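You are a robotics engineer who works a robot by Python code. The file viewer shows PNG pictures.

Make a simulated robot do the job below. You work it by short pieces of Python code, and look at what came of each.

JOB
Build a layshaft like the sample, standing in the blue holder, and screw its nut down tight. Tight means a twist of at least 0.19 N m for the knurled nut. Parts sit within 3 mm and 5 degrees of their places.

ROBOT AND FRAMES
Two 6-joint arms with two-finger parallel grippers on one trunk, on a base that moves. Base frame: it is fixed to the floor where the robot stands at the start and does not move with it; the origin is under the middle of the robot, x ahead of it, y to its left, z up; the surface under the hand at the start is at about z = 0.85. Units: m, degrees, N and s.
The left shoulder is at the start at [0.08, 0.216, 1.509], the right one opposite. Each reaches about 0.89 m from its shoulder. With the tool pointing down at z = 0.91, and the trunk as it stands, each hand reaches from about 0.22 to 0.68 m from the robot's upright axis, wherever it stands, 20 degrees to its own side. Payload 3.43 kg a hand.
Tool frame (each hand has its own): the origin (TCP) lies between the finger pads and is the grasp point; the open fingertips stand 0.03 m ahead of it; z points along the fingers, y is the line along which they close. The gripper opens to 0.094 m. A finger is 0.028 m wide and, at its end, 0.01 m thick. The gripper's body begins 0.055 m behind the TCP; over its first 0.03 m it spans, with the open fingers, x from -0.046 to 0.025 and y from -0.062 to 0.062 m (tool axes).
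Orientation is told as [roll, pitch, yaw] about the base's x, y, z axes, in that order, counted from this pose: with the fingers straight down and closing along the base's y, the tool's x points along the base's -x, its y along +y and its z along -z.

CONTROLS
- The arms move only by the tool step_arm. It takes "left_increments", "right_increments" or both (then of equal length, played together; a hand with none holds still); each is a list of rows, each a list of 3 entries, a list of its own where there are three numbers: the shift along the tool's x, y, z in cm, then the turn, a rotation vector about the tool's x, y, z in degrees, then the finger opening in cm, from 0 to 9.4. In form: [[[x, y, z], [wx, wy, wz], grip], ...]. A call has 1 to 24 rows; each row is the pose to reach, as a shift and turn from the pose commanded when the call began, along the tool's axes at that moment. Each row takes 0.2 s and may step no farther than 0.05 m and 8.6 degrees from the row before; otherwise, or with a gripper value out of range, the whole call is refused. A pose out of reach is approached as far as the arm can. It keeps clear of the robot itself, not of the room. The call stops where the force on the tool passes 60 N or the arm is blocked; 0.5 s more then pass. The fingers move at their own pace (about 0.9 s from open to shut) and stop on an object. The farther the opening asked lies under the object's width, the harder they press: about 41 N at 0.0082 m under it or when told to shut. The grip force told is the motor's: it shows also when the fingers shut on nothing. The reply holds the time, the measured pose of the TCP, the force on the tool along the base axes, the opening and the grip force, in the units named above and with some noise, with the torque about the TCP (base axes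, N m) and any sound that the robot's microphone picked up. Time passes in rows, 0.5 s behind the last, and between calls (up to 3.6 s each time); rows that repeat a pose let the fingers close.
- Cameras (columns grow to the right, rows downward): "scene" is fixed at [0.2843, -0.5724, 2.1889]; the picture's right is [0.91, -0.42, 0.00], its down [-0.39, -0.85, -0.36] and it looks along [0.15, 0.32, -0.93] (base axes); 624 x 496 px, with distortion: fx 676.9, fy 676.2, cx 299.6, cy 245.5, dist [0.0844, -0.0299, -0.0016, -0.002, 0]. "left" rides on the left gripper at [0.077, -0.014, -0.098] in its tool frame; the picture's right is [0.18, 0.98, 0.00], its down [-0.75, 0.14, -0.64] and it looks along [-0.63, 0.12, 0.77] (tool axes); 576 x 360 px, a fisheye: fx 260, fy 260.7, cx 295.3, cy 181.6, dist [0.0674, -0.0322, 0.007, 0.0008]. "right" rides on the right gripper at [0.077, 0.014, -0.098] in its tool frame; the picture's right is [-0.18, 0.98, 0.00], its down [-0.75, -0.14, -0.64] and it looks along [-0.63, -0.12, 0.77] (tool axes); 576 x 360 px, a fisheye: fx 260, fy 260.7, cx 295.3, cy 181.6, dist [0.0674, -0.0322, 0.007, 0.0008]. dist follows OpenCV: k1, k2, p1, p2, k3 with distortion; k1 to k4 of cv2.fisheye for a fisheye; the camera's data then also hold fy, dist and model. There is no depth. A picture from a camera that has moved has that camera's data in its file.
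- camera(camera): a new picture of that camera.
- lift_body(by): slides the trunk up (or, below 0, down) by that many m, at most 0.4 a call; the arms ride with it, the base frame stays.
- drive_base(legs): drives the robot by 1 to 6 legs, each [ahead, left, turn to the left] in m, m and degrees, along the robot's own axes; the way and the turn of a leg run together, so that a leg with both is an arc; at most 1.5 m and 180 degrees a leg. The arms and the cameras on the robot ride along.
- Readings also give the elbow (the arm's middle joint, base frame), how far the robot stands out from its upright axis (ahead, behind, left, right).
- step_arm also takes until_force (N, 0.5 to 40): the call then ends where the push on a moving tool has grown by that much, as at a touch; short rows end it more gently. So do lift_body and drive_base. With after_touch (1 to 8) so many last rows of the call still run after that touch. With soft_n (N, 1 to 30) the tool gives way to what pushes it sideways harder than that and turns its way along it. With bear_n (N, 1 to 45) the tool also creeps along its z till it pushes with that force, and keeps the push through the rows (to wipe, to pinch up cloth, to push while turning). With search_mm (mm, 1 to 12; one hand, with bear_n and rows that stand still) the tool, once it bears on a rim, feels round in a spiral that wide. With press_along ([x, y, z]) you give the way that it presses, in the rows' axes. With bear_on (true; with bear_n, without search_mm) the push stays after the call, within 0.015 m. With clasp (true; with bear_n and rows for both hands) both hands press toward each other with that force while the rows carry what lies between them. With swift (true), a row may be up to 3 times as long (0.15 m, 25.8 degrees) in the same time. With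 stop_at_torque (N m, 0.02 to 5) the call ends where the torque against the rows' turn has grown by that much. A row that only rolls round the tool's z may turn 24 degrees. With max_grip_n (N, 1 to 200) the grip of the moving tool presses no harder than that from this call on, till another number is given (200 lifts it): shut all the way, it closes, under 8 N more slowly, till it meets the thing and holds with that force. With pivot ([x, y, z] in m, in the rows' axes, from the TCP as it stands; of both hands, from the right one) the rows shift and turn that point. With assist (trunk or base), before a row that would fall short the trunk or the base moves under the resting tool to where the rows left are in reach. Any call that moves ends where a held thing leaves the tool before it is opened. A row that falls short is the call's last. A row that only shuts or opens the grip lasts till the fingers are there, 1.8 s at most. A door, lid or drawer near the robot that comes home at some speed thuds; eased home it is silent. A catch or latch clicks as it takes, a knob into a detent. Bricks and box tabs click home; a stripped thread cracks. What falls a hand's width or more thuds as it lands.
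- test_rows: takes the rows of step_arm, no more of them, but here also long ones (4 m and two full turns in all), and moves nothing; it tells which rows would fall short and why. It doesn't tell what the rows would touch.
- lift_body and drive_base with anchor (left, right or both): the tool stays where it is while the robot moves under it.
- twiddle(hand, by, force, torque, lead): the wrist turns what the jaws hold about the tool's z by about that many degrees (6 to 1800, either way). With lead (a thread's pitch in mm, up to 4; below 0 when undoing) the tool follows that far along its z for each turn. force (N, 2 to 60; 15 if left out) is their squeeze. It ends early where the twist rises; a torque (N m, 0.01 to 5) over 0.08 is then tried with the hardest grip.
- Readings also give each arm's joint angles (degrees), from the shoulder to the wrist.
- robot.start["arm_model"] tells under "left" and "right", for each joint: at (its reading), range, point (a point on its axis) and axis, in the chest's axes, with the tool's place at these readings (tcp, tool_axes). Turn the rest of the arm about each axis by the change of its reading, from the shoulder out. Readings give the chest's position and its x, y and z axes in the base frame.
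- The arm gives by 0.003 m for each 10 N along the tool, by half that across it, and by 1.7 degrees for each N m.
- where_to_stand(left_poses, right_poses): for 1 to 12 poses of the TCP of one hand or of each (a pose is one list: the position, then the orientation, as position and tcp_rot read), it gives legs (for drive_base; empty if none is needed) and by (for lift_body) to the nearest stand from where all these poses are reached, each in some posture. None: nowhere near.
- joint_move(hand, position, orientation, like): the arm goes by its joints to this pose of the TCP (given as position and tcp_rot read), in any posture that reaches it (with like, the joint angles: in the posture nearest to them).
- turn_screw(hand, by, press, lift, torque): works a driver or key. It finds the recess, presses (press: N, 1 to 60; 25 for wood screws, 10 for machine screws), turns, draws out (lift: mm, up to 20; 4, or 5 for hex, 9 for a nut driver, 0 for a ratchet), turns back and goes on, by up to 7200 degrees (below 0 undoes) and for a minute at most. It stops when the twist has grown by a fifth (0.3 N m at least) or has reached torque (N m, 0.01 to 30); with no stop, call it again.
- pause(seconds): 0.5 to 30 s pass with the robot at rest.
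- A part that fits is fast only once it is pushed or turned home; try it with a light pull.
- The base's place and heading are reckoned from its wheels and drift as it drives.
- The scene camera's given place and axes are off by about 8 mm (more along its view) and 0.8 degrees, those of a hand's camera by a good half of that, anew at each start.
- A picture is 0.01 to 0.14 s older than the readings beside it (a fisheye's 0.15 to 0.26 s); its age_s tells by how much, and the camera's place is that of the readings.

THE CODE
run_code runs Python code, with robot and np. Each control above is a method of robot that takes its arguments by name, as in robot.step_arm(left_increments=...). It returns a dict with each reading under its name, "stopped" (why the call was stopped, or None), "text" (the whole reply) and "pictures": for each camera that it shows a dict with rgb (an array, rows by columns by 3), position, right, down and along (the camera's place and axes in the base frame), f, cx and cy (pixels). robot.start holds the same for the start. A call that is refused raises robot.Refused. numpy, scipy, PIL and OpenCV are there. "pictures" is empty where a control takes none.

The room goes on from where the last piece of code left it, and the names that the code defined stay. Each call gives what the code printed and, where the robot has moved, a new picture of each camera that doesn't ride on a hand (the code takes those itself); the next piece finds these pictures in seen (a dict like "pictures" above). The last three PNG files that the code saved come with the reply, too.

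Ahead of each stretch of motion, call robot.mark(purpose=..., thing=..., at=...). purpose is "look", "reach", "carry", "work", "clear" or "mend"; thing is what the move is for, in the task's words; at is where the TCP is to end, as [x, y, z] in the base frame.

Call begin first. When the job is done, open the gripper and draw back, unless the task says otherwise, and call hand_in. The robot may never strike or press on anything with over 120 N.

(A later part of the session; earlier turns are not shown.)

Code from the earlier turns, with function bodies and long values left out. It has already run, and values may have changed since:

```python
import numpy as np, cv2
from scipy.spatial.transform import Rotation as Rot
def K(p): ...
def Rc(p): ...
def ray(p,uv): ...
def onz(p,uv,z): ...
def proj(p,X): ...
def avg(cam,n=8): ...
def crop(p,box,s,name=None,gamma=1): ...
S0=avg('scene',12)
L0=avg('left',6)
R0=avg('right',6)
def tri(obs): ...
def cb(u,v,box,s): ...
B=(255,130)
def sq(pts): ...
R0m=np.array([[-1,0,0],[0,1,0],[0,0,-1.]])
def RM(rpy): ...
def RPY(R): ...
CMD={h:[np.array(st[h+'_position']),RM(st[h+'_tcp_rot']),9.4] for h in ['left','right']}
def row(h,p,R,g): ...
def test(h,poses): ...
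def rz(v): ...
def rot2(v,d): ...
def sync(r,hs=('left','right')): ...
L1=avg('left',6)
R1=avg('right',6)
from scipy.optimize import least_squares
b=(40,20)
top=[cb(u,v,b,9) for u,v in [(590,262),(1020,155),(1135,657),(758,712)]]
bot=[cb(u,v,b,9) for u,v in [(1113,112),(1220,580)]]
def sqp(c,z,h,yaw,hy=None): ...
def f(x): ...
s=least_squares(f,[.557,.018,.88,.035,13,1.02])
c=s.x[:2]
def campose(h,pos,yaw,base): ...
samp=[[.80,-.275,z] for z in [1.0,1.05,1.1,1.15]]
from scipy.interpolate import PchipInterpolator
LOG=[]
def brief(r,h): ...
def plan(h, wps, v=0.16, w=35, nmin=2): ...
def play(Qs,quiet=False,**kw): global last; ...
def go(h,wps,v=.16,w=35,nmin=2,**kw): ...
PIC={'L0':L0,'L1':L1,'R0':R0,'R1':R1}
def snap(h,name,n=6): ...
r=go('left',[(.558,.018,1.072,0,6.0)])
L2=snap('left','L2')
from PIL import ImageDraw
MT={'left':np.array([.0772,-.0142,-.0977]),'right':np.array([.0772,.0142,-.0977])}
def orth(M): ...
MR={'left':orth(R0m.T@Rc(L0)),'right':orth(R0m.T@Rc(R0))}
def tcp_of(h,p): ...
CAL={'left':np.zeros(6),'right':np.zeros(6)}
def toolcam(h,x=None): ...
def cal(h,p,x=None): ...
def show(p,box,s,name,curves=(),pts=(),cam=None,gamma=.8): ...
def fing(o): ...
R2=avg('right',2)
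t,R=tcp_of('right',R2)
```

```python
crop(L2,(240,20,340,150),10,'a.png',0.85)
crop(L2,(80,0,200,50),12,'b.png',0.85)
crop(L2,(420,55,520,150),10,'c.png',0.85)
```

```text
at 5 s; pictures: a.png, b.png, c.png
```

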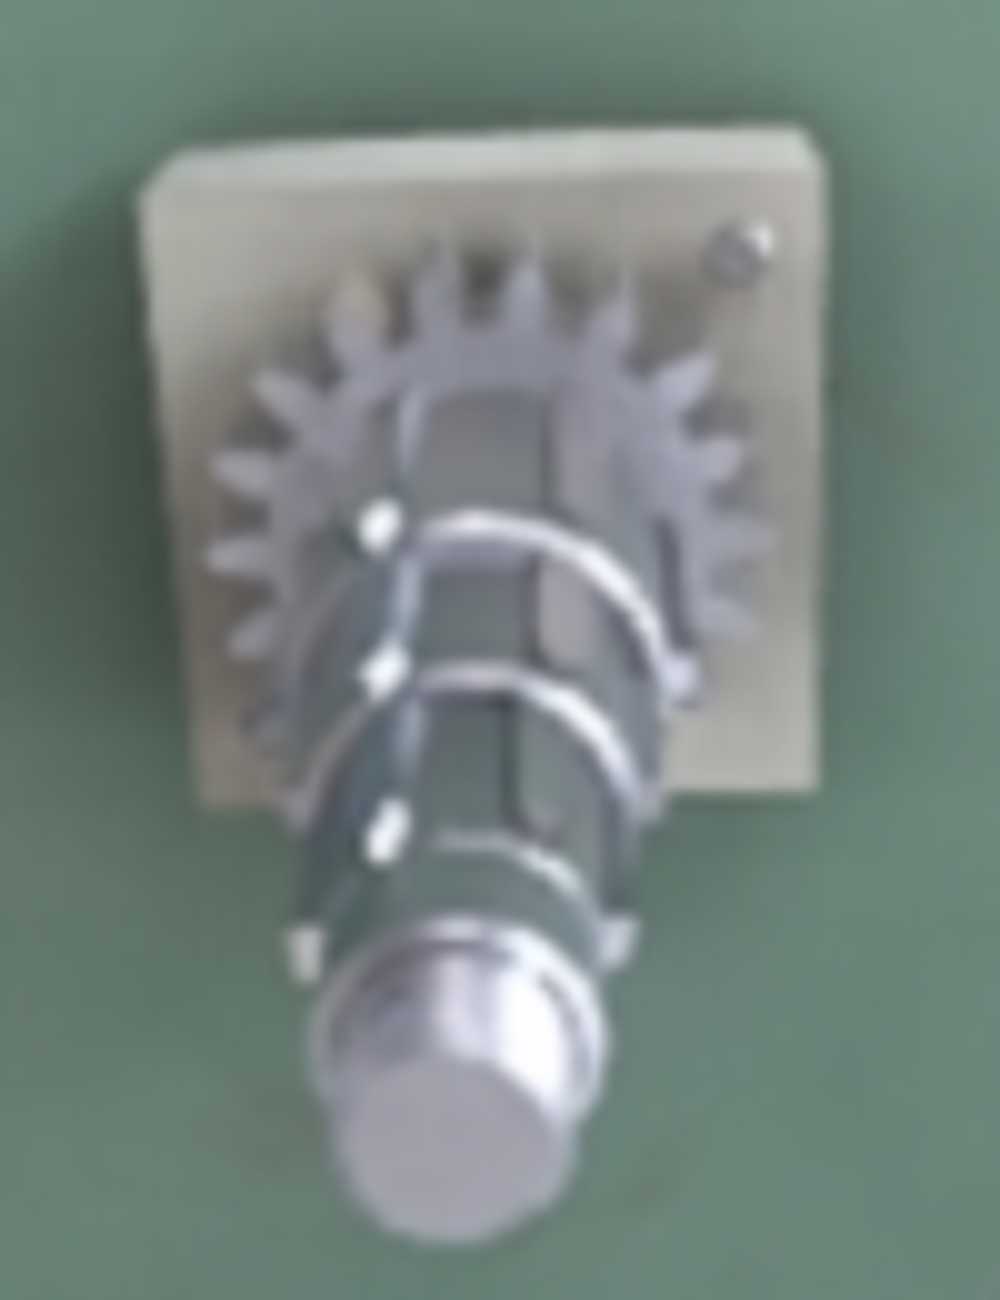

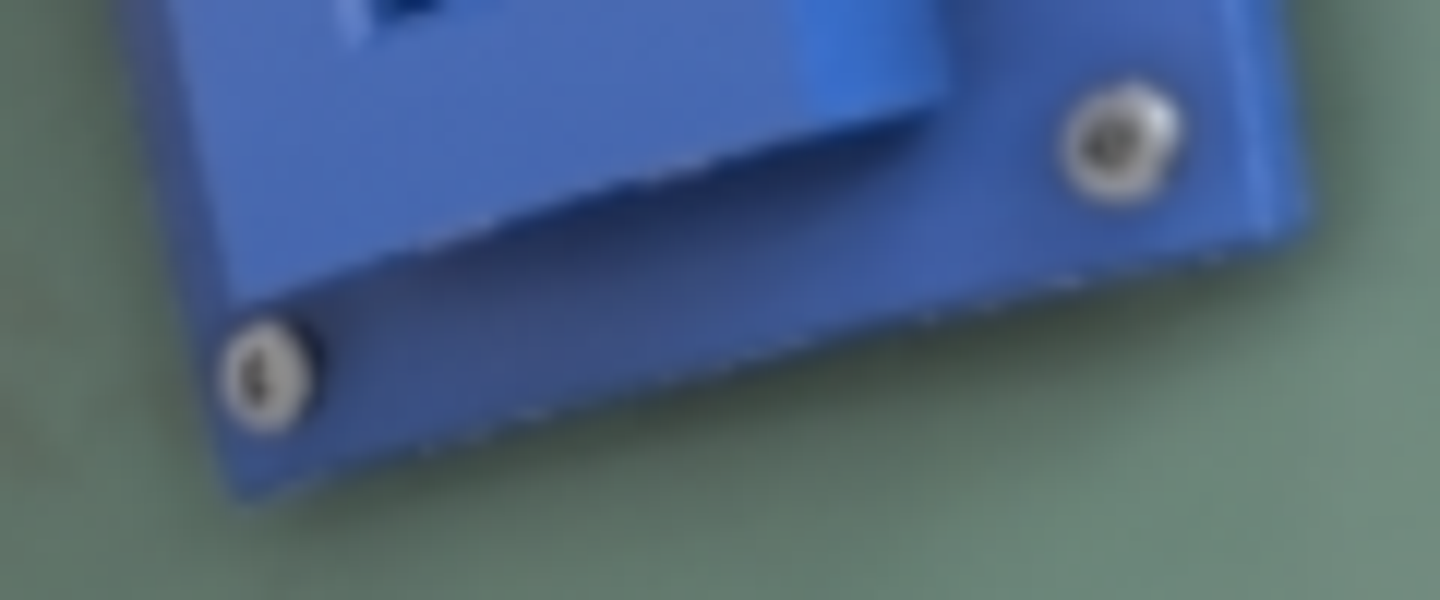

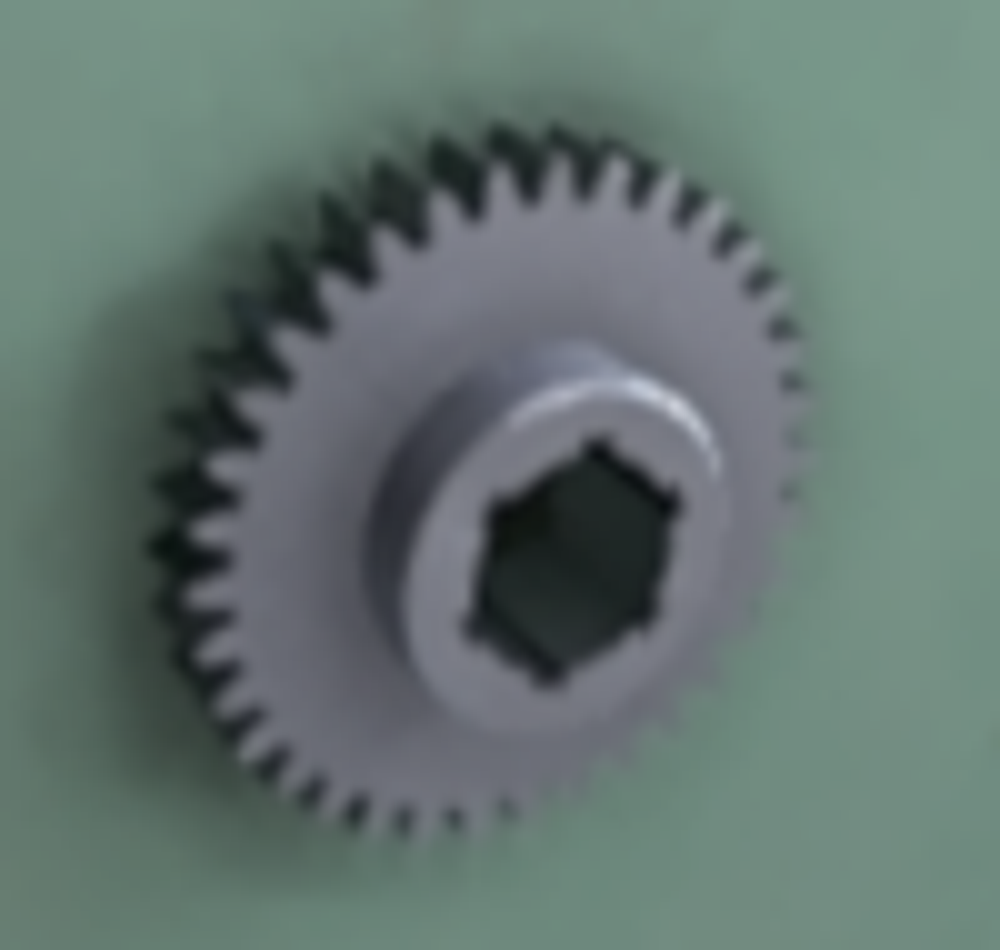

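```python
PIC['S0']=S0
PAR={}  # name:(init,prior sigma)
def addp(n,v,s): PAR[n]=(np.atleast_1d(np.array(v,float)),np.atleast_1d(np.array(s,float))*np.ones(np.size(v)))
d2=np.radians(1)
addp('left',np.zeros(6),[.003]*3+[.35*d2]*3); addp('right',np.zeros(6),[.003]*3+[.35*d2]*3)
addp('S0',np.zeros(6),[.007,.007,.015]+[.7*d2]*3); addp('drift',np.zeros(3),[.004,.004,.4*d2])
addp('tz',.85,.01); addp('yaw',13,3); addp('st',[.558,.015,.88,.0356],.02); addp('tip',[.558,.015,1.026],.02)
addp('ho',[.48,-.18,.888,.0335,.013],.02); addp('pl',[.858,.054,.0635],.01); addp('sc',[.861,.044,.054],.01)
addp('big',[.548,.27,.88,.0185,5],[.02]*4+[30]); addp('fw',[.014,.03,.001],[.0005,.0007,.0015])
OBS=[]
def ob(pic,fn,uvs,box=(0,0),s=1,sig=.5): OBS.append((pic,fn,np.array([cb(u,v,box,s) for u,v in uvs]),sig))
def camof(n,V):
    if n=='TL': return toolcam('left',V['left'])
    if n=='TR': return toolcam('right',V['right'])
    p={k:v for k,v in PIC[n].items() if k!='rgb'}
    if n[0]=='S':
        x=V['S0']; p['position']=p['position']+x[:3]; p['right'],p['down'],p['along']=(Rot.from_rotvec(x[3:]).as_matrix()@Rc(p)).T; return p
    h='left' if n[0]=='L' else 'right'
    p=cal(h,p,V[h]); M=Rc(p)
    if n in V: x=V[n]; p['position']=p['position']+x[:3]; M=Rot.from_rotvec(x[3:]).as_matrix()@M
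    if n in ('L0','R0'):
        D=Rot.from_rotvec([0,0,V['drift'][2]]).as_matrix(); p['position']=D@p['position']+np.r_[V['drift'][:2],0]; M=D@M
    p['right'],p['down'],p['along']=M.T
    return p
V={}
def solve(verbose=True):
    global V
    for o in OBS:
        if o[0][0] in 'LR' and o[0] not in PAR: addp(o[0],np.zeros(6),[.0007]*3+[.1*d2]*3)
    names=list(PAR); idx=np.cumsum([0]+[len(PAR[n][0]) for n in names])
    x0=np.concatenate([PAR[n][0] for n in names]); sg=np.concatenate([PAR[n][1] for n in names])
    un=lambda y:{n:(x0+y*sg)[idx[i]:idx[i+1]] for i,n in enumerate(names)}
    def res(W):
        C={n:camof(n,W) for n in {o[0] for o in OBS}}
        return [(proj(C[n],fn(W))-uv) for n,fn,uv,s in OBS]
    f=lambda y:np.concatenate([y]+[(e/o[3]).ravel() for e,o in zip(res(un(y)),OBS)])
    y0=np.concatenate([(V[n]-PAR[n][0])/PAR[n][1] if n in V else 0*PAR[n][0] for n in names])
    s=least_squares(f,y0,loss='soft_l1',f_scale=2); V=un(s.x)
    sd=np.sqrt(np.diag(np.linalg.inv(s.jac.T@s.jac)))*sg
    CAL['left']=V['left']; CAL['right']=V['right']
    for i,n in enumerate(names):
        if verbose or n[0] not in 'LR': print(n,V[n],'+-',sd[idx[i]:idx[i+1]])
    print([(o[0],round(float(np.sqrt((e**2).mean())),2)) for e,o in zip(res(V),OBS)])
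stT=lambda i:(lambda W:sqp(W['st'][:2],W['st'][2],W['st'][3],W['yaw'][0])[i])
stB=lambda i:(lambda W:sqp(W['st'][:2],W['tz'][0],W['st'][3],W['yaw'][0])[i])
hoT=lambda i:(lambda W:sqp(W['ho'][:2],W['ho'][2],W['ho'][3],W['yaw'][0])[i])
hoH=lambda i:(lambda W:sqp(W['ho'][:2],W['ho'][2],W['ho'][4],W['yaw'][0])[i])
plT=lambda i:(lambda W:sqp(W['ho'][:2],W['pl'][0],W['pl'][1],W['yaw'][0],W['pl'][2])[i])
scr=lambda i:(lambda W:sqp(W['ho'][:2],W['sc'][0],W['sc'][1],W['yaw'][0],W['sc'][2])[i])
def ring(c,r,angs): a=np.radians(angs); return np.c_[c[0]+r*np.cos(a),c[1]+r*np.sin(a),np.full(len(a),c[2])]
def circ(c,r): return ring(c,r,np.arange(0,361,6))
grv=lambda n,a:(lambda W:ring(W[n][:3],W[n][3],W[n][4]+np.array(a)))
def ftip(o,i=[0,1,2,3]): return lambda W:np.array([[sx*W['fw'][0],sy*(o/2+W['fw'][2]),W['fw'][1]] for sy in(-1,1) for sx in(1,-1)])[i]
# corner order: 0 near-right(-x,-y), 1 near-left, 2 far-left, 3 far-right
A=[0,1,2,3]
ob('TL',ftip(.0941,[0,1]),[(565,115),(560,545)],(150,95),10,.8); ob('TL',ftip(.0941,[2,3]),[(315,103),(160,470)],(345,125),10)
ob('TL',ftip(.0591),[(387,88),(362,425),(1263,238),(1157,543)],(190,100),8,.7)
ob('L1',stT(A),[(590,262),(1020,155),(1135,657),(752,714)],(40,20),9,.6); ob('L1',stB([1,2]),[(1113,112),(1220,580)],(40,20),9)
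ob('L1',lambda W:W['tip'],[(150,970)],(40,20),9); ob('L1',scr([2]),[(166,128)],(40,20),9)
ob('L2',stT(A),[(138,198),(828,163),(820,790),(196,808)],(240,20),10,.4); ob('L2',stB([0,1]),[(178,152),(803,127)],(240,20),10)
ob('L2',lambda W:W['tip'],[(450,1150)],(240,20),10,.3)
ob('L2',scr([2,3]),[(1115,145),(264,377)],(80,0),12,.3); ob('L2',hoT([2,3]),[(808,130),(232,310)],(80,0),12); ob('L2',hoH([3]),[(350,52)],(80,0),12);ob('L2',plT([2,3]),[(1270,245),(235,510)],(80,0),12)
ob('L0',stT([1,2,3]),[(578,122),(705,618),(415,732)],(0,0),10,.6); ob('L0',stB([1,2]),[(722,82),(842,548)],(0,0),10)
G=[180,120,60,0,-60,-120]
ob('L1',grv('big',G),[(545,442),(692,500),(700,655),(572,741),(432,688),(417,535)],(285,30),10)
ob('L2',grv('big',G),[(598,435),(682,495),(655,620),(545,690),(467,632),(490,505)],(420,55),10,.7)
ob('L0',grv('big',G),[(422,188),(588,232),(632,395),(505,515),(350,478),(302,308)],(170,0),10)
ob('S0',lambda W:W['big'][:3],[(454,151)],(130,50),4)
ob('S0',plT([2,3,0,1]),[(345,757),(610,1075),(320,1292),(57,965)],B,7,.7); ob('S0',hoT([2,3,0,1]),[(352,840),(495,1008),(310,1145),(168,975)],B,7)
ob('S0',scr([2,3,0,1]),[(335,804),(552,1067),(326,1234),(113,965)],B,7,.25); ob('S0',stT([1,0,3]),[(122,320),(265,482),(450,357)],B,7); ob('S0',lambda W:W['tip'],[(285,112)],B,7,.7)
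ob('R1',scr([0,1,3]),[(308,470),(760,283),(215,805)],(490,140),10); ob('R1',hoT(A),[(467,578),(760,452),(660,722),(378,847)],(490,140),10,.6)
ob('R0',scr([1]),[(377,407)],(456,100),7); ob('R0',hoT([1,2]),[(360,548),(318,785)],(456,100),7,.7); ob('R0',stT([0,1,3]),[(613,742),(808,650),(552,910)],(456,100),7,.6); ob('R0',stB([0,1]),[(556,662),(742,573)],(456,100),7,.6)
solve()
c2=camof('L2',V)
for uv,z in [((378,522),.945),((680,678),.945),((385,672),.973),((385,832),.998),((305,950),.998),((618,940),.998)]:
    X=onz(c2,cb(*uv,(240,20),10),z); print(X)
show(R1,(180,120,260,230),9,'a.png',fing(.094),cam=toolcam('right'))
show(R1,(370,95,450,205),9,'b.png',fing(.094),cam=toolcam('right'))
```

```text
left [-0.0011  0.003   0.0012 -0.0016 -0.0053 -0.0017] +- [0.001  0.0006 0.0014 0.003  0.0045 0.0026]
right [-0.0015 -0.0013 -0.0022  0.003  -0.0006 -0.0008] +- [0.0023 0.0025 0.0024 0.0042 0.0044 0.0036]
S0 [ 0.0023  0.002   0.0062 -0.0077 -0.003  -0.0032] +- [0.0058 0.0054 0.0071 0.0045 0.0045 0.0031]
drift [-0.0006  0.0006  0.0003] +- [0.0011 0.0017 0.0024]
tz [0.8513] +- [0.002]
yaw [12.4716] +- [0.1922]
st [0.5613 0.0189 0.881  0.0358] +- [0.0014 0.0009 0.0019 0.0002]
tip [0.5611 0.0188 1.026 ] +- [0.0011 0.0007 0.0017]
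ho [ 0.4832 -0.1813  0.8907  0.0336  0.0136] +- [0.0014 0.0013 0.0019 0.0003 0.0005]
pl [0.8619 0.0545 0.0636] +- [0.0021 0.0005 0.0005]
sc [0.8662 0.0418 0.0518] +- [0.002  0.0003 0.0003]
big [ 0.5512  0.2739  0.8801  0.0193 20.1014] +- [0.0014 0.001  0.0022 0.0002 0.5287]
fw [0.0137 0.0301 0.0008] +- [0.0002 0.0007 0.0004]
L1 [ 0.0001  0.0002  0.0005 -0.0002  0.0004  0.0004] +- [0.0006 0.0006 0.0006 0.0015 0.0016 0.0014]
L2 [-0.0005 -0.     -0.0006  0.0003 -0.0002 -0.0008] +- [0.0006 0.0006 0.0007 0.0015 0.0016 0.0014]
L0 [ 0.0003 -0.0001 -0.0001 -0.0002 -0.0003  0.0004] +- [0.0007 0.0007 0.0007 0.0016 0.0017 0.0016]
R1 [ 0.0004 -0.0002  0.0001 -0.0004 -0.0006 -0.001 ] +- [0.0007 0.0007 0.0007 0.0016 0.0017 0.0017]
R0 [-0.0003  0.0001  0.      0.0002  0.0006  0.0011] +- [0.0007 0.0007 0.0007 0.0016 0.0017 0.0017]
[('TL', 0.46), ('TL', 0.15), ('TL', 0.18), ('L1', 0.82), ('L1', 0.16), ('L1', 0.53), ('L1', 0.28), ('L2', 0.35), ('L2', 0.15), ('L2', 0.14), ('L2', 0.15), ('L2', 0.19), ('L2', 0.15), ('L2', 0.1), ('L0', 0.31), ('L0', 0.17), ('L1', 0.21), ('L2', 0.2), ('L0', 0.32), ('S0', 0.18), ('S0', 0.25), ('S0', 0.36), ('S0', 0.1), ('S0', 0.38), ('S0', 0.56), ('R1', 0.18), ('R1', 0.31), ('R0', 0.21), ('R0', 0.45), ('R0', 0.46), ('R0', 0.45)]
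[0.547  0.0075 0.945 ]
[0.5564 0.0357 0.945 ]
[0.5504 0.0102 0.973 ]
[0.553 0.012 0.998]
[0.5629 0.0077 0.998 ]
[0.5582 0.0294 0.998 ]
at 5 s; pictures: a.png, b.png
```

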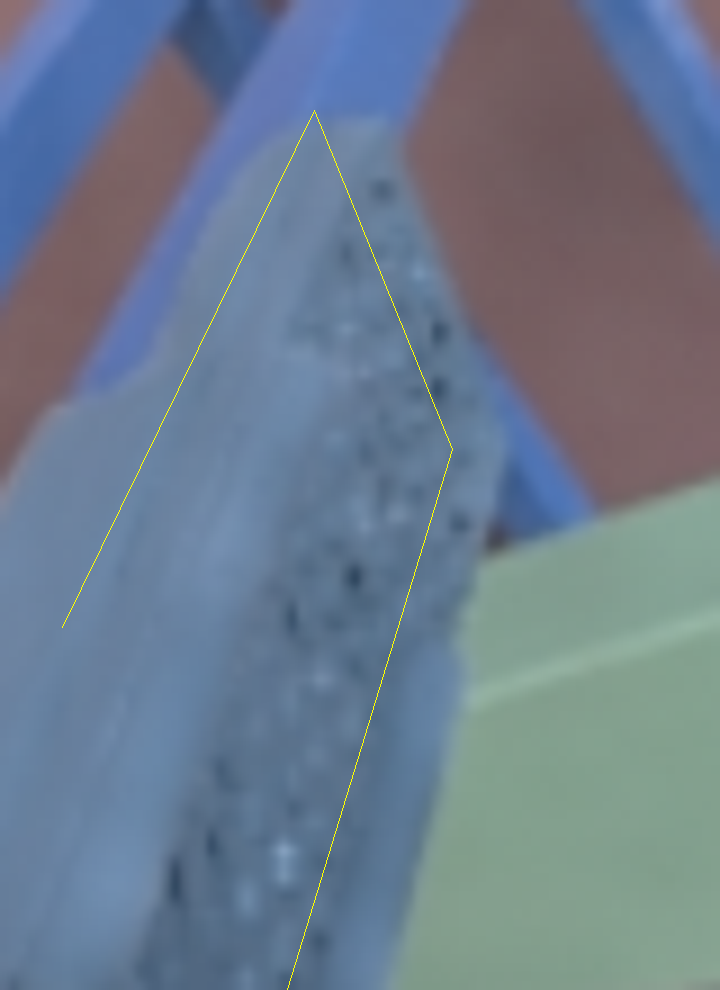

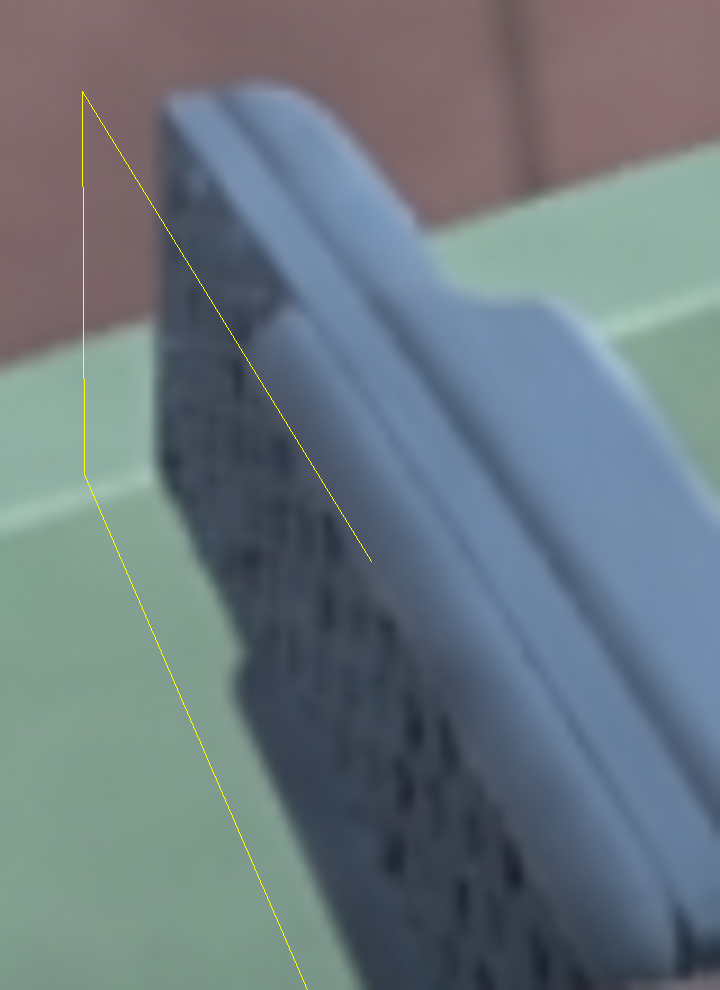

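```python
ob('TR',ftip(.094,[0,1]),[(390,118),(512,445)],(180,120),9,.7); ob('TR',ftip(.094,[2,3]),[(158,97),(155,475)],(370,95),9)
solve(False)
CMD['left'][0]=np.array([.5574,.0216,1.0705]); CMD['left'][1]=RM([-.03,0,-.12])
CMD['right'][0]=np.array([.2640,-.5528,1.000]); CMD['right'][1]=RM([0.03,0.03,.15])
r=go('left',[(.561,.0188,1.045,-11,5.0),(.561,.0188,1.007,-17.5,4.2)],v=.08)
L3=snap('left','L3')
c=camof('L3',V); t=V['tip']
show(L3,(170,0,420,300),4,'a.png',[circ([t[0],t[1],z],r_) for z,r_ in [(t[2],.0068),(.973,.014),(.945,.017)]],cam=c)
print(tcp_of('left',L3)[0])
```

```text
left [-0.0011  0.003   0.0014 -0.0011 -0.0059 -0.0021] +- [0.001  0.0005 0.0014 0.0029 0.0044 0.0024]
right [ 0.0001 -0.0058 -0.0037  0.0039  0.0015 -0.0004] +- [0.0009 0.0006 0.0014 0.0032 0.0041 0.0023]
S0 [ 0.0017  0.0008  0.0124 -0.0095 -0.0031 -0.0028] +- [0.0058 0.0053 0.0061 0.0044 0.0044 0.0029]
drift [-0.0006  0.0015  0.0004] +- [0.0011 0.0016 0.0023]
tz [0.8499] +- [0.0019]
yaw [12.495] +- [0.1765]
st [0.562  0.0184 0.8798 0.036 ] +- [0.0013 0.0008 0.0018 0.0002]
tip [0.5616 0.0185 1.0254] +- [0.0011 0.0007 0.0017]
ho [ 0.4836 -0.1827  0.8895  0.0338  0.0136] +- [0.0013 0.001  0.0017 0.0002 0.0005]
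pl [0.8605 0.0547 0.0639] +- [0.0019 0.0005 0.0005]
sc [0.8647 0.042  0.0521] +- [0.0017 0.0002 0.0002]
big [ 0.5518  0.2744  0.8786  0.0193 20.1317] +- [0.0014 0.0009 0.002  0.0002 0.5257]
fw [0.0138 0.0302 0.0008] +- [0.0002 0.0007 0.0004]
[('TL', 0.43), ('TL', 0.22), ('TL', 0.2), ('L1', 0.82), ('L1', 0.16), ('L1', 0.55), ('L1', 0.28), ('L2', 0.35), ('L2', 0.14), ('L2', 0.14), ('L2', 0.15), ('L2', 0.16), ('L2', 0.18), ('L2', 0.1), ('L0', 0.31), ('L0', 0.17), ('L1', 0.21), ('L2', 0.21), ('L0', 0.32), ('S0', 0.2), ('S0', 0.26), ('S0', 0.37), ('S0', 0.09), ('S0', 0.38), ('S0', 0.54), ('R1', 0.21), ('R1', 0.28), ('R0', 0.24), ('R0', 0.45), ('R0', 0.42), ('R0', 0.41), ('TR', 0.37), ('TR', 0.32)]
left t 6.3 stop None pos [0.5621, 0.0177, 1.0067] rot [-0.1, 0.1, -17.4] F [0.5, 0.1, 0.3] T [0.03, 0.03, 0.02] open 0.0423 grip 0.0 J [-5.5, 28.4, 0.0, 69.2, 0.1, -97.7, -12.1] chest [-0.0385, -0.1496, 1.5087]
   cmd [0.561  0.0188 1.007 ] [  0.    0.  -17.5]
L3 cam in cmd tool [ 0.0753 -0.0165 -0.0976] [-0.6296  0.1172  0.768 ] [0.1845 0.9829 0.0014]  in read tool [ 0.0769 -0.0158 -0.0977]
[0.5619 0.0158 1.0068]
at 6 s; pictures: scene, a.png
```

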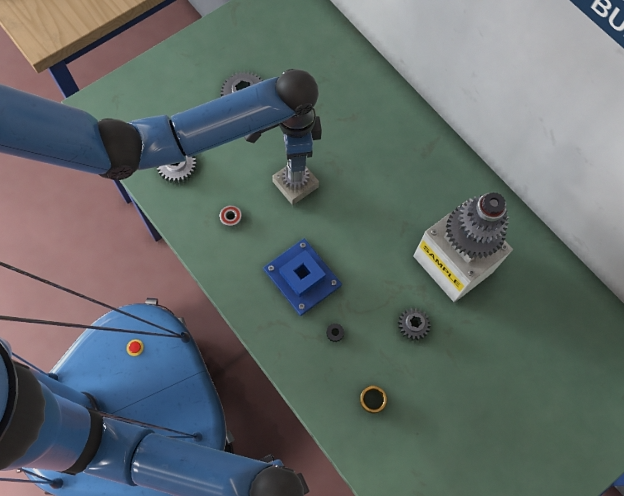

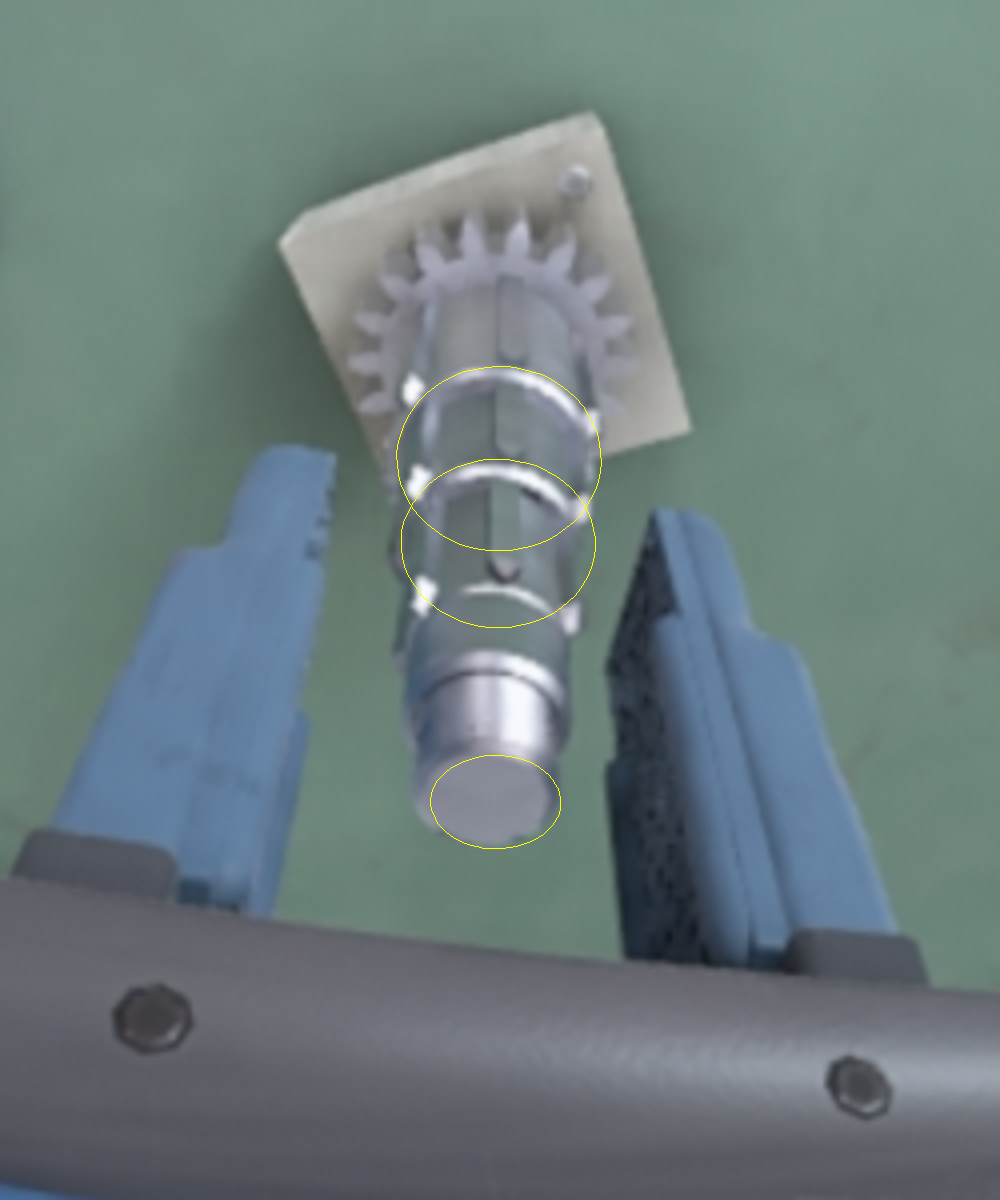

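```python
ob('L3',stT([0,1,2]),[(277,243),(603,127),(692,428)],(170,0),4,.5); ob('L3',stB([0,1]),[(303,212),(594,110)],(170,0),4); ob('L3',lambda W:W['tip'],[(485,797)],(170,0),4,.7)
ob('TL',ftip(.0423,[0,2,3]),[(337,452),(653,508),(606,666)],(170,0),4,.7)
solve()
print(onz(toolcam('left'),cb(485,797,(170,0),4),1.007-V['tip'][2]))
```

```text
left [-0.0011  0.0031  0.0013 -0.0005 -0.0051 -0.0019] +- [0.0008 0.0005 0.0012 0.0027 0.0038 0.0022]
right [ 0.     -0.0057 -0.0038  0.0043  0.0018 -0.0003] +- [0.0008 0.0006 0.0012 0.0032 0.004  0.0022]
S0 [ 0.0017  0.0007  0.0124 -0.0097 -0.0026 -0.0032] +- [0.0058 0.0052 0.006  0.0043 0.0044 0.0028]
drift [-0.0007  0.0015  0.0003] +- [0.001  0.0016 0.0023]
tz [0.8498] +- [0.0017]
yaw [12.4736] +- [0.1628]
st [0.5615 0.0178 0.8797 0.036 ] +- [0.0011 0.0007 0.0016 0.0002]
tip [0.5613 0.018  1.0253] +- [0.001  0.0005 0.0015]
ho [ 0.4831 -0.1833  0.8896  0.0338  0.0136] +- [0.0011 0.0009 0.0015 0.0002 0.0005]
pl [0.8607 0.0547 0.0639] +- [0.0017 0.0005 0.0005]
sc [0.8649 0.042  0.0521] +- [0.0015 0.0002 0.0002]
big [ 0.5515  0.274   0.8781  0.0194 20.115 ] +- [0.0012 0.0008 0.0019 0.0002 0.5235]
fw [0.0138 0.0302 0.0008] +- [0.0002 0.0007 0.0003]
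L1 [-0.      0.0002  0.0003 -0.0002  0.0006  0.0003] +- [0.0006 0.0006 0.0006 0.0015 0.0015 0.0014]
L2 [-0.0006 -0.0006 -0.0007 -0.0005 -0.0003 -0.0011] +- [0.0006 0.0006 0.0006 0.0014 0.0015 0.0014]
L0 [ 0.0003 -0.0001 -0.0001 -0.0001 -0.0003  0.0003] +- [0.0007 0.0007 0.0006 0.0016 0.0017 0.0016]
R1 [ 0.0003 -0.0001  0.0001 -0.0003 -0.0005 -0.0006] +- [0.0007 0.0007 0.0007 0.0016 0.0016 0.0016]
R0 [-0.0003  0.0002 -0.      0.0001  0.0006  0.0011] +- [0.0007 0.0007 0.0007 0.0016 0.0017 0.0017]
L3 [ 0.0003  0.0005  0.0002  0.0005 -0.0002  0.0003] +- [0.0006 0.0006 0.0006 0.0015 0.0016 0.0017]
[('TL', 0.49), ('TL', 0.26), ('TL', 0.2), ('L1', 0.83), ('L1', 0.17), ('L1', 0.47), ('L1', 0.28), ('L2', 0.34), ('L2', 0.14), ('L2', 0.17), ('L2', 0.14), ('L2', 0.17), ('L2', 0.17), ('L2', 0.1), ('L0', 0.31), ('L0', 0.17), ('L1', 0.21), ('L2', 0.21), ('L0', 0.33), ('S0', 0.19), ('S0', 0.25), ('S0', 0.36), ('S0', 0.09), ('S0', 0.39), ('S0', 0.56), ('R1', 0.19), ('R1', 0.28), ('R0', 0.24), ('R0', 0.43), ('R0', 0.44), ('R0', 0.43), ('TR', 0.38), ('TR', 0.3), ('L3', 0.25), ('L3', 0.25), ('L3', 0.16), ('TL', 0.36)]
[ 0.0015  0.0012 -0.0183]
at 6 s; pictures: none, as the robot has not moved
```

```python
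CMD['left'][0]=np.array([.5621,.0167,1.0069])
def still(h,g,n=1,p=None):
    p=CMD[h][0] if p is None else p
    return np.array([np.r_[p,RPY(CMD[h][1]),g]]*n)
Q=np.vstack([still('left',3.2,1,[.5613,.018,1.007]),still('left',0,4,[.5613,.018,1.007])])
r=play({'left':Q})
L4=snap('left','L4')
crop(L4,(170,0,420,300),4,'a.png',.8)
if 0.017<r['left_opening']<0.028 and np.linalg.norm(r['left_contact_force'])<10:
    robot.mark(purpose='carry',thing='shaft',at=[.4831,-.1833,1.017])
    r=go('left',[(.5613,.018,1.042,-17.5,0),(.553,-.004,1.064,-17.5,0),(.4831,-.1833,1.056,-17.5,0)],v=.11)
    L5=snap('left','L5'); R3=snap('right','R3')
    crop(L5,(170,0,420,300),4,'b.png',.8); crop(R3,(490,140,576,260),10,'c.png',.8)
```

```text
left t 7.7 stop None pos [0.5615, 0.0194, 1.0088] rot [-0.1, 0.0, -17.4] F [0.3, -0.1, 0.5] T [-0.07, 0.25, 0.02] open 0.0228 grip 40.4 J [-5.3, 28.3, 0.0, 69.6, 0.1, -98.0, -12.3] chest [-0.0386, -0.1495, 1.5087]
   cmd [0.5613 0.018  1.007 ] [  0.    0.  -17.5]
L4 cam in cmd tool [ 0.0782 -0.0138 -0.0997] [-0.6306  0.1175  0.7672] [0.184  0.983  0.0006]  in read tool [ 0.078  -0.0153 -0.0979]
left t 11.3 stop None pos [0.4853, -0.1798, 1.0559] rot [-0.1, 0.2, -17.4] F [0.2, 0.3, -12.3] T [-0.02, 0.02, -0.01] open 0.0228 grip 40.8 J [-29.1, 26.4, 0.0, 81.5, 0.1, -108.0, 11.6] chest [-0.0381, -0.1488, 1.5089]
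   cmd [ 0.4831 -0.1833  1.056 ] [  0.    0.  -17.5]
L5 cam in cmd tool [ 0.0756 -0.01   -0.1   ] [-0.6286  0.1165  0.769 ] [0.1841 0.9829 0.0015]  in read tool [ 0.077  -0.014  -0.0998]
R3 cam in cmd tool [ 0.0752  0.0145 -0.0982] [-0.6296 -0.1171  0.768 ] [-0.1831  0.9831  0.    ]  in read tool [ 0.0783  0.0153 -0.0984]
at 11 s; pictures: scene, a.png, b.png, c.png
```

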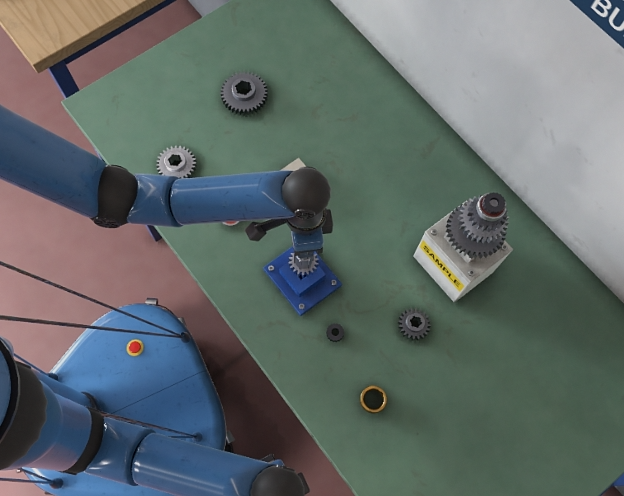

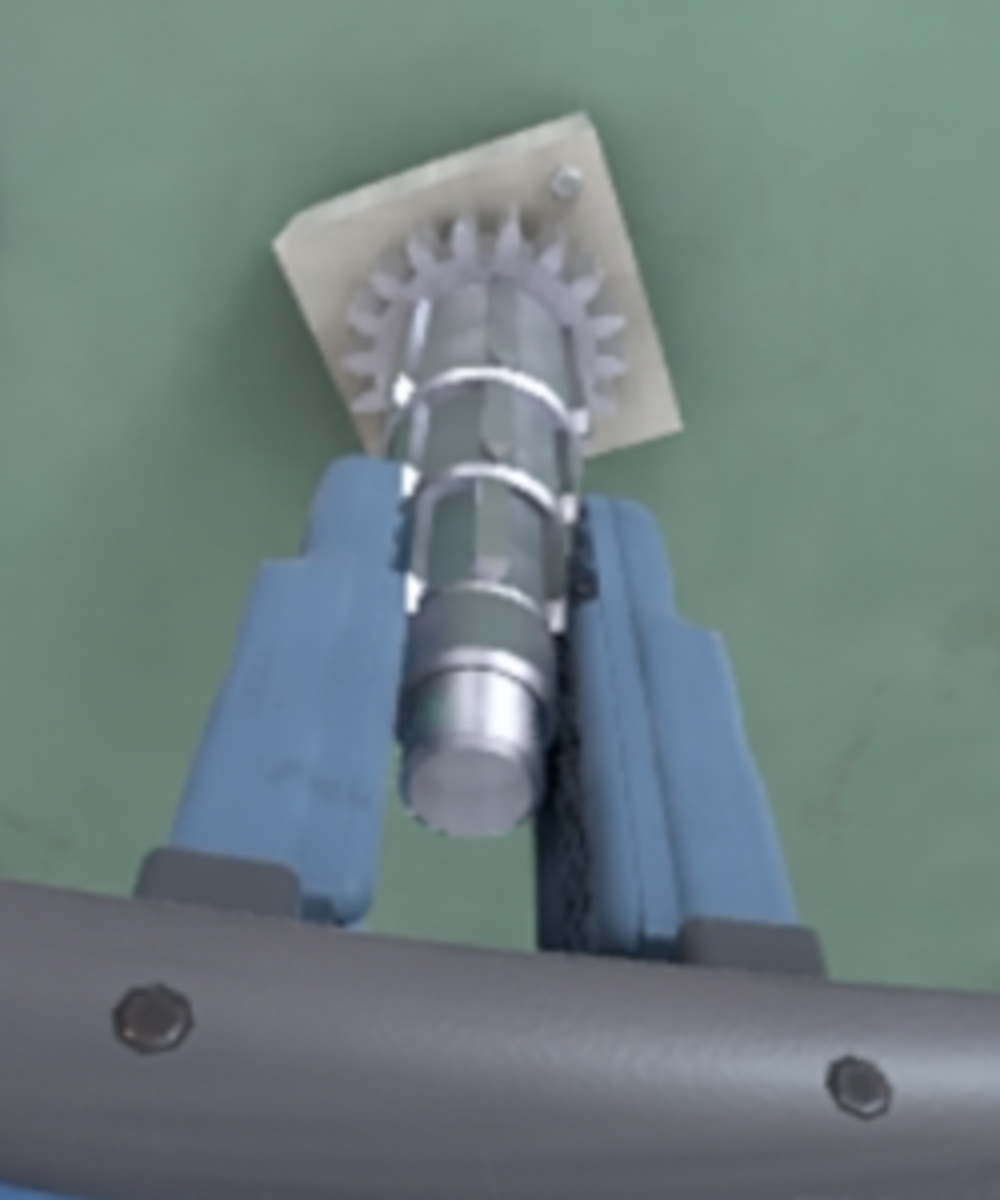

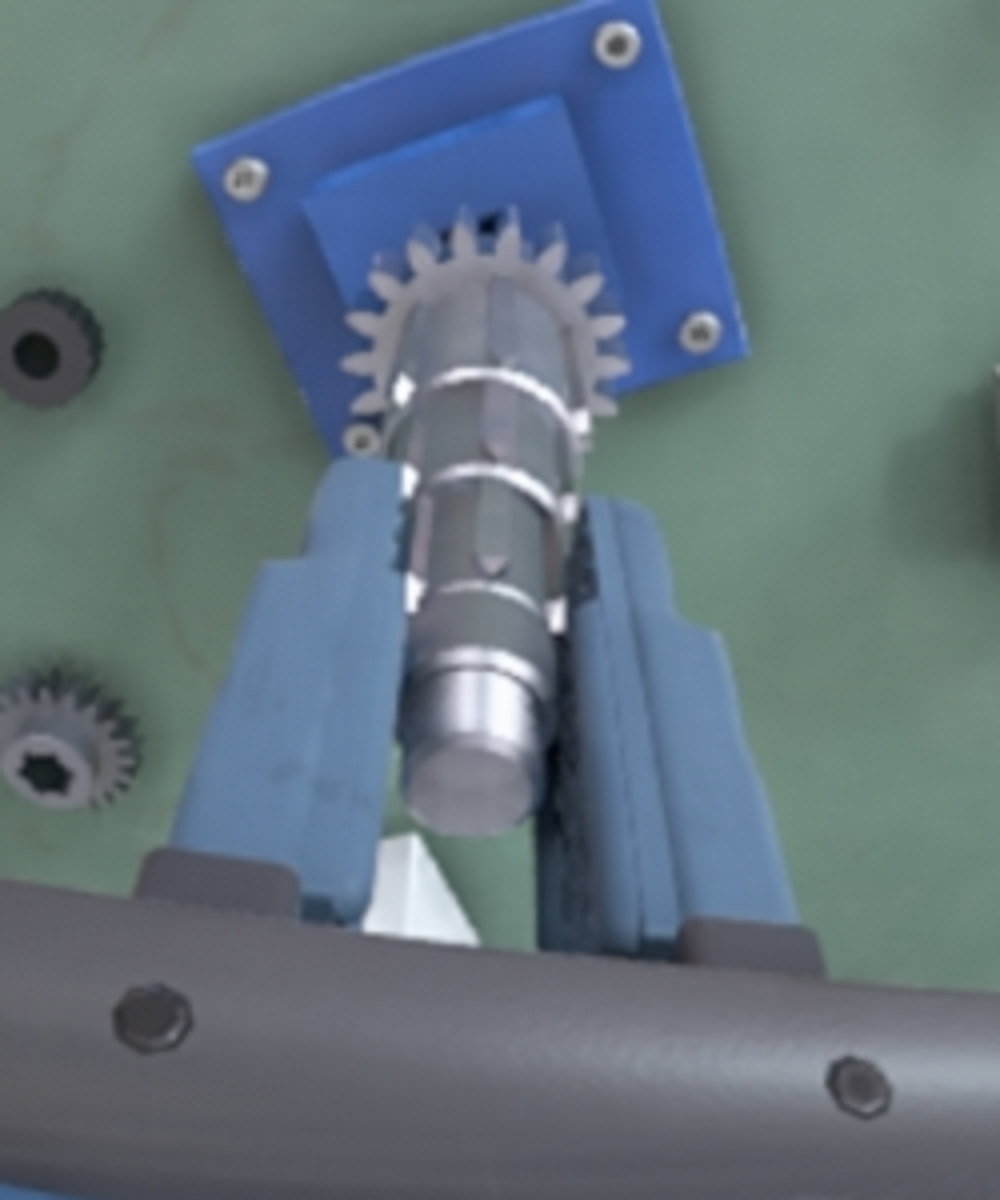

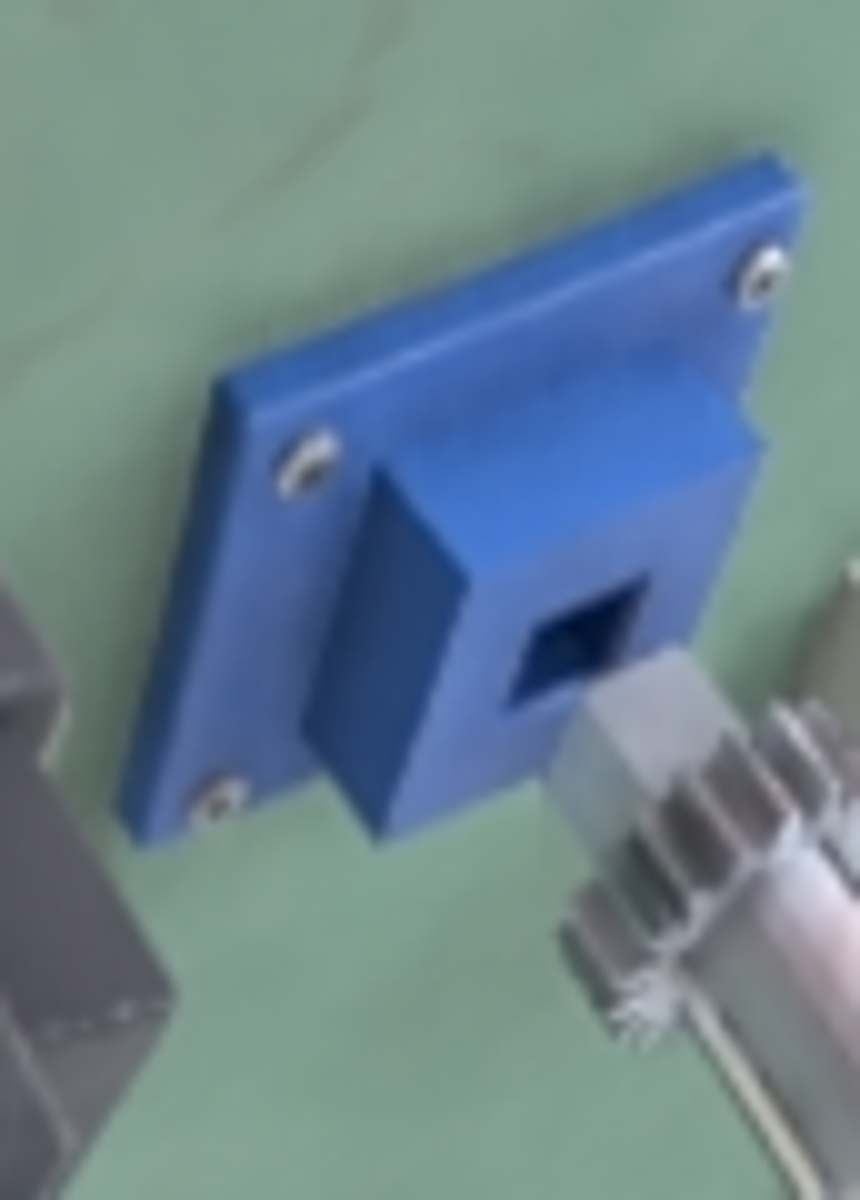

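```python
b4=(170,0)
ob('L4',stT([0,1,2]),[(271,245),(593,127),(683,428)],b4,4,.5); ob('L4',stB([0,1]),[(296,214),(585,110)],b4,4); ob('L4',lambda W:W['tip'],[(471,793)],b4,4,.7)
ob('L5',scr(A),[(245,179),(617,45),(700,332),(361,440)],b4,4,.25); ob('L5',hoT([0,1]),[(298,200),(562,101)],b4,4,.6); ob('L5',plT([0,2]),[(191,154),(749,355)],b4,4,.6)
ob('R3',scr([0,1,3]),[(311,468),(765,280),(219,802)],(490,140),10); ob('R3',hoT([0,1,3]),[(472,577),(766,447),(382,845)],(490,140),10,.6)
solve()
def tcpfit(n):
    h='left' if n[0]=='L' else 'right'; c=camof(n,V); tc=toolcam(h); R=Rc(c)@Rc(tc).T
    return c['position']-R@tc['position'],orth(R)
for n in ['L2','L3','L4','L5']: t,R=tcpfit(n); print(n,t,RPY(R),PIC[n]['cmd'][0],PIC[n]['read'])
t4,R4=tcpfit('L4'); t5,R5=tcpfit('L5')
ft=R4.T@(np.r_[V['st'][:2],.857]-t4); fw=t5+R5@ft; print('foot tool',ft,'world',fw,'hole',V['ho'][:3])
c=camof('R3',V)
uv=[cb(u,v,(490,140),10) for u,v in [(583,692),(680,645),(543,778)]]
s=least_squares(lambda x:np.r_[(proj(c,sqp(x[:2],x[2],x[3],x[4])[[0,1,3]])-uv).ravel(),(x[2]-.905)*100,(x[1]-fw[1])*500],[*fw,.012,12.5]); print(s.x,s.fun)
```

```text
left [-0.0015  0.0034  0.0012  0.0012 -0.0031 -0.0004] +- [0.0008 0.0004 0.0012 0.0024 0.0033 0.002 ]
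right [ 0.0001 -0.0056 -0.0037  0.005   0.0016 -0.0005] +- [0.0008 0.0005 0.0012 0.0028 0.0036 0.002 ]
S0 [ 0.0021  0.0015  0.0129 -0.0099 -0.0009 -0.0049] +- [0.0058 0.0052 0.0055 0.0042 0.0043 0.0026]
drift [-0.001   0.0024 -0.0006] +- [0.001  0.0015 0.0023]
tz [0.8501] +- [0.0016]
yaw [12.3388] +- [0.1325]
st [0.5607 0.0176 0.88   0.036 ] +- [0.001  0.0005 0.0015 0.0001]
tip [0.5608 0.0181 1.0254] +- [0.0009 0.0004 0.0014]
ho [ 0.4819 -0.1833  0.8902  0.0339  0.0136] +- [0.0009 0.0006 0.0014 0.0002 0.0005]
pl [0.8612 0.0545 0.0641] +- [0.0016 0.0004 0.0004]
sc [0.8655 0.0419 0.0522] +- [0.0014 0.0002 0.0002]
big [ 0.5512  0.2739  0.8777  0.0194 20.0027] +- [0.0011 0.0008 0.0018 0.0002 0.5194]
fw [0.0138 0.0302 0.0007] +- [0.0002 0.0007 0.0003]
L1 [-0.0002  0.0003  0.0004 -0.0001  0.0008  0.    ] +- [0.0006 0.0006 0.0005 0.0014 0.0015 0.0014]
L2 [-0.0011 -0.0005 -0.0004 -0.0007  0.0001 -0.0016] +- [0.0005 0.0005 0.0005 0.0013 0.0015 0.0014]
L0 [ 0.0003 -0.0002 -0.0001 -0.0003 -0.0004  0.0004] +- [0.0007 0.0007 0.0006 0.0016 0.0017 0.0016]
R1 [ 0.      0.0001  0.0002  0.0004 -0.0004  0.0002] +- [0.0006 0.0007 0.0006 0.0015 0.0016 0.0015]
R0 [-0.0003  0.0003  0.0001  0.0004  0.0006  0.0012] +- [0.0007 0.0007 0.0006 0.0016 0.0016 0.0017]
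L3 [-0.0001  0.0005  0.0003  0.0003  0.0004  0.0002] +- [0.0005 0.0005 0.0005 0.0014 0.0015 0.0016]
L4 [ 0.0005 -0.0002 -0.0001  0.0002 -0.0007 -0.0004] +- [0.0005 0.0005 0.0005 0.0014 0.0016 0.0016]
L5 [ 0.0006  0.     -0.0003  0.0001 -0.0004  0.0009] +- [0.0006 0.0005 0.0006 0.0015 0.0016 0.0016]
R3 [ 0.0001 -0.0004 -0.0002 -0.0012  0.     -0.0008] +- [0.0006 0.0007 0.0006 0.0016 0.0016 0.0015]
[('TL', 0.49), ('TL', 0.27), ('TL', 0.22), ('L1', 0.87), ('L1', 0.21), ('L1', 0.46), ('L1', 0.3), ('L2', 0.33), ('L2', 0.13), ('L2', 0.17), ('L2', 0.15), ('L2', 0.11), ('L2', 0.16), ('L2', 0.16), ('L0', 0.29), ('L0', 0.2), ('L1', 0.21), ('L2', 0.22), ('L0', 0.33), ('S0', 0.23), ('S0', 0.26), ('S0', 0.38), ('S0', 0.07), ('S0', 0.4), ('S0', 0.63), ('R1', 0.14), ('R1', 0.3), ('R0', 0.21), ('R0', 0.45), ('R0', 0.46), ('R0', 0.46), ('TR', 0.36), ('TR', 0.33), ('L3', 0.26), ('L3', 0.24), ('L3', 0.21), ('TL', 0.38), ('L4', 0.21), ('L4', 0.22), ('L4', 0.17), ('L5', 0.2), ('L5', 0.58), ('L5', 0.3), ('R3', 0.17), ('R3', 0.25)]
L2 [0.5561 0.0207 1.0702] [-0.1358  0.0449 -0.2157] [0.558 0.018 1.072] ([0.558, 0.0218, 1.0705], [0.0, 0.0, -0.2])
L3 [0.5617 0.0163 1.007 ] [ -0.1827   0.0954 -17.4797] [0.561  0.0188 1.007 ] ([0.5621, 0.0177, 1.0067], [-0.1, 0.1, -17.4])
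L4 [0.5609 0.0182 1.0089] [ -0.1126  -0.0309 -17.5415] [0.5613 0.018  1.007 ] ([0.5615, 0.0194, 1.0088], [-0.1, 0.0, -17.4])
L5 [ 0.4861 -0.1799  1.0578] [ -0.2042   0.1331 -17.4656] [ 0.4831 -0.1833  1.056 ] ([0.4853, -0.1798, 1.0559], [-0.1, 0.2, -17.4])
foot tool [ 0.0002 -0.0003  0.1519] world [ 0.4854 -0.1806  0.9059] hole [ 0.4819 -0.1833  0.8902]
[ 0.4855 -0.1807  0.9015  0.0114 11.5248] [-0.0585 -0.2188 -0.0714  0.051   0.192   0.2148 -0.3542 -0.039 ]
at 11 s; pictures: none, as the robot has not moved
```

```python
L6=snap('left','L6')
def track(pa,pb,uv,w=7,s=10):
    A=cv2.resize(np.float32(pa['rgb']),None,fx=8,fy=8,interpolation=cv2.INTER_CUBIC); Bb=cv2.resize(np.float32(pb['rgb']),None,fx=8,fy=8,interpolation=cv2.INTER_CUBIC)
    out=[]
    for u,v in uv:
        U,Vv=int(u*8+4),int(v*8+4); T=A[Vv-w*8:Vv+w*8,U-w*8:U+w*8]; y0=max(0,Vv-(w+s)*8); x0=max(0,U-(w+s)*8)
        m=cv2.matchTemplate(Bb[y0:Vv+(w+s)*8,x0:U+(w+s)*8],T,cv2.TM_CCOEFF_NORMED); j,i=np.unravel_index(m.argmax(),m.shape)
        out.append((u+(x0+i-(U-w*8))/8,v+(y0+j-(Vv-w*8))/8))
    return np.array(out)
uv=np.array([cb(u,v,b4,4) for u,v in [(245,179),(617,45),(700,332)]])
print(track(L5,L6,uv)-uv, tcp_of('left',L6)[0])
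```

```text
L6 cam in cmd tool [ 0.0756 -0.01   -0.1   ] [-0.6286  0.1165  0.769 ] [0.1841 0.9829 0.0015]  in read tool [ 0.077  -0.014  -0.0998]
[[0. 0.]
 [0. 0.]
 [0. 0.]] [ 0.4855 -0.1801  1.058 ]
at 11 s; pictures: none, as the robot has not moved
```

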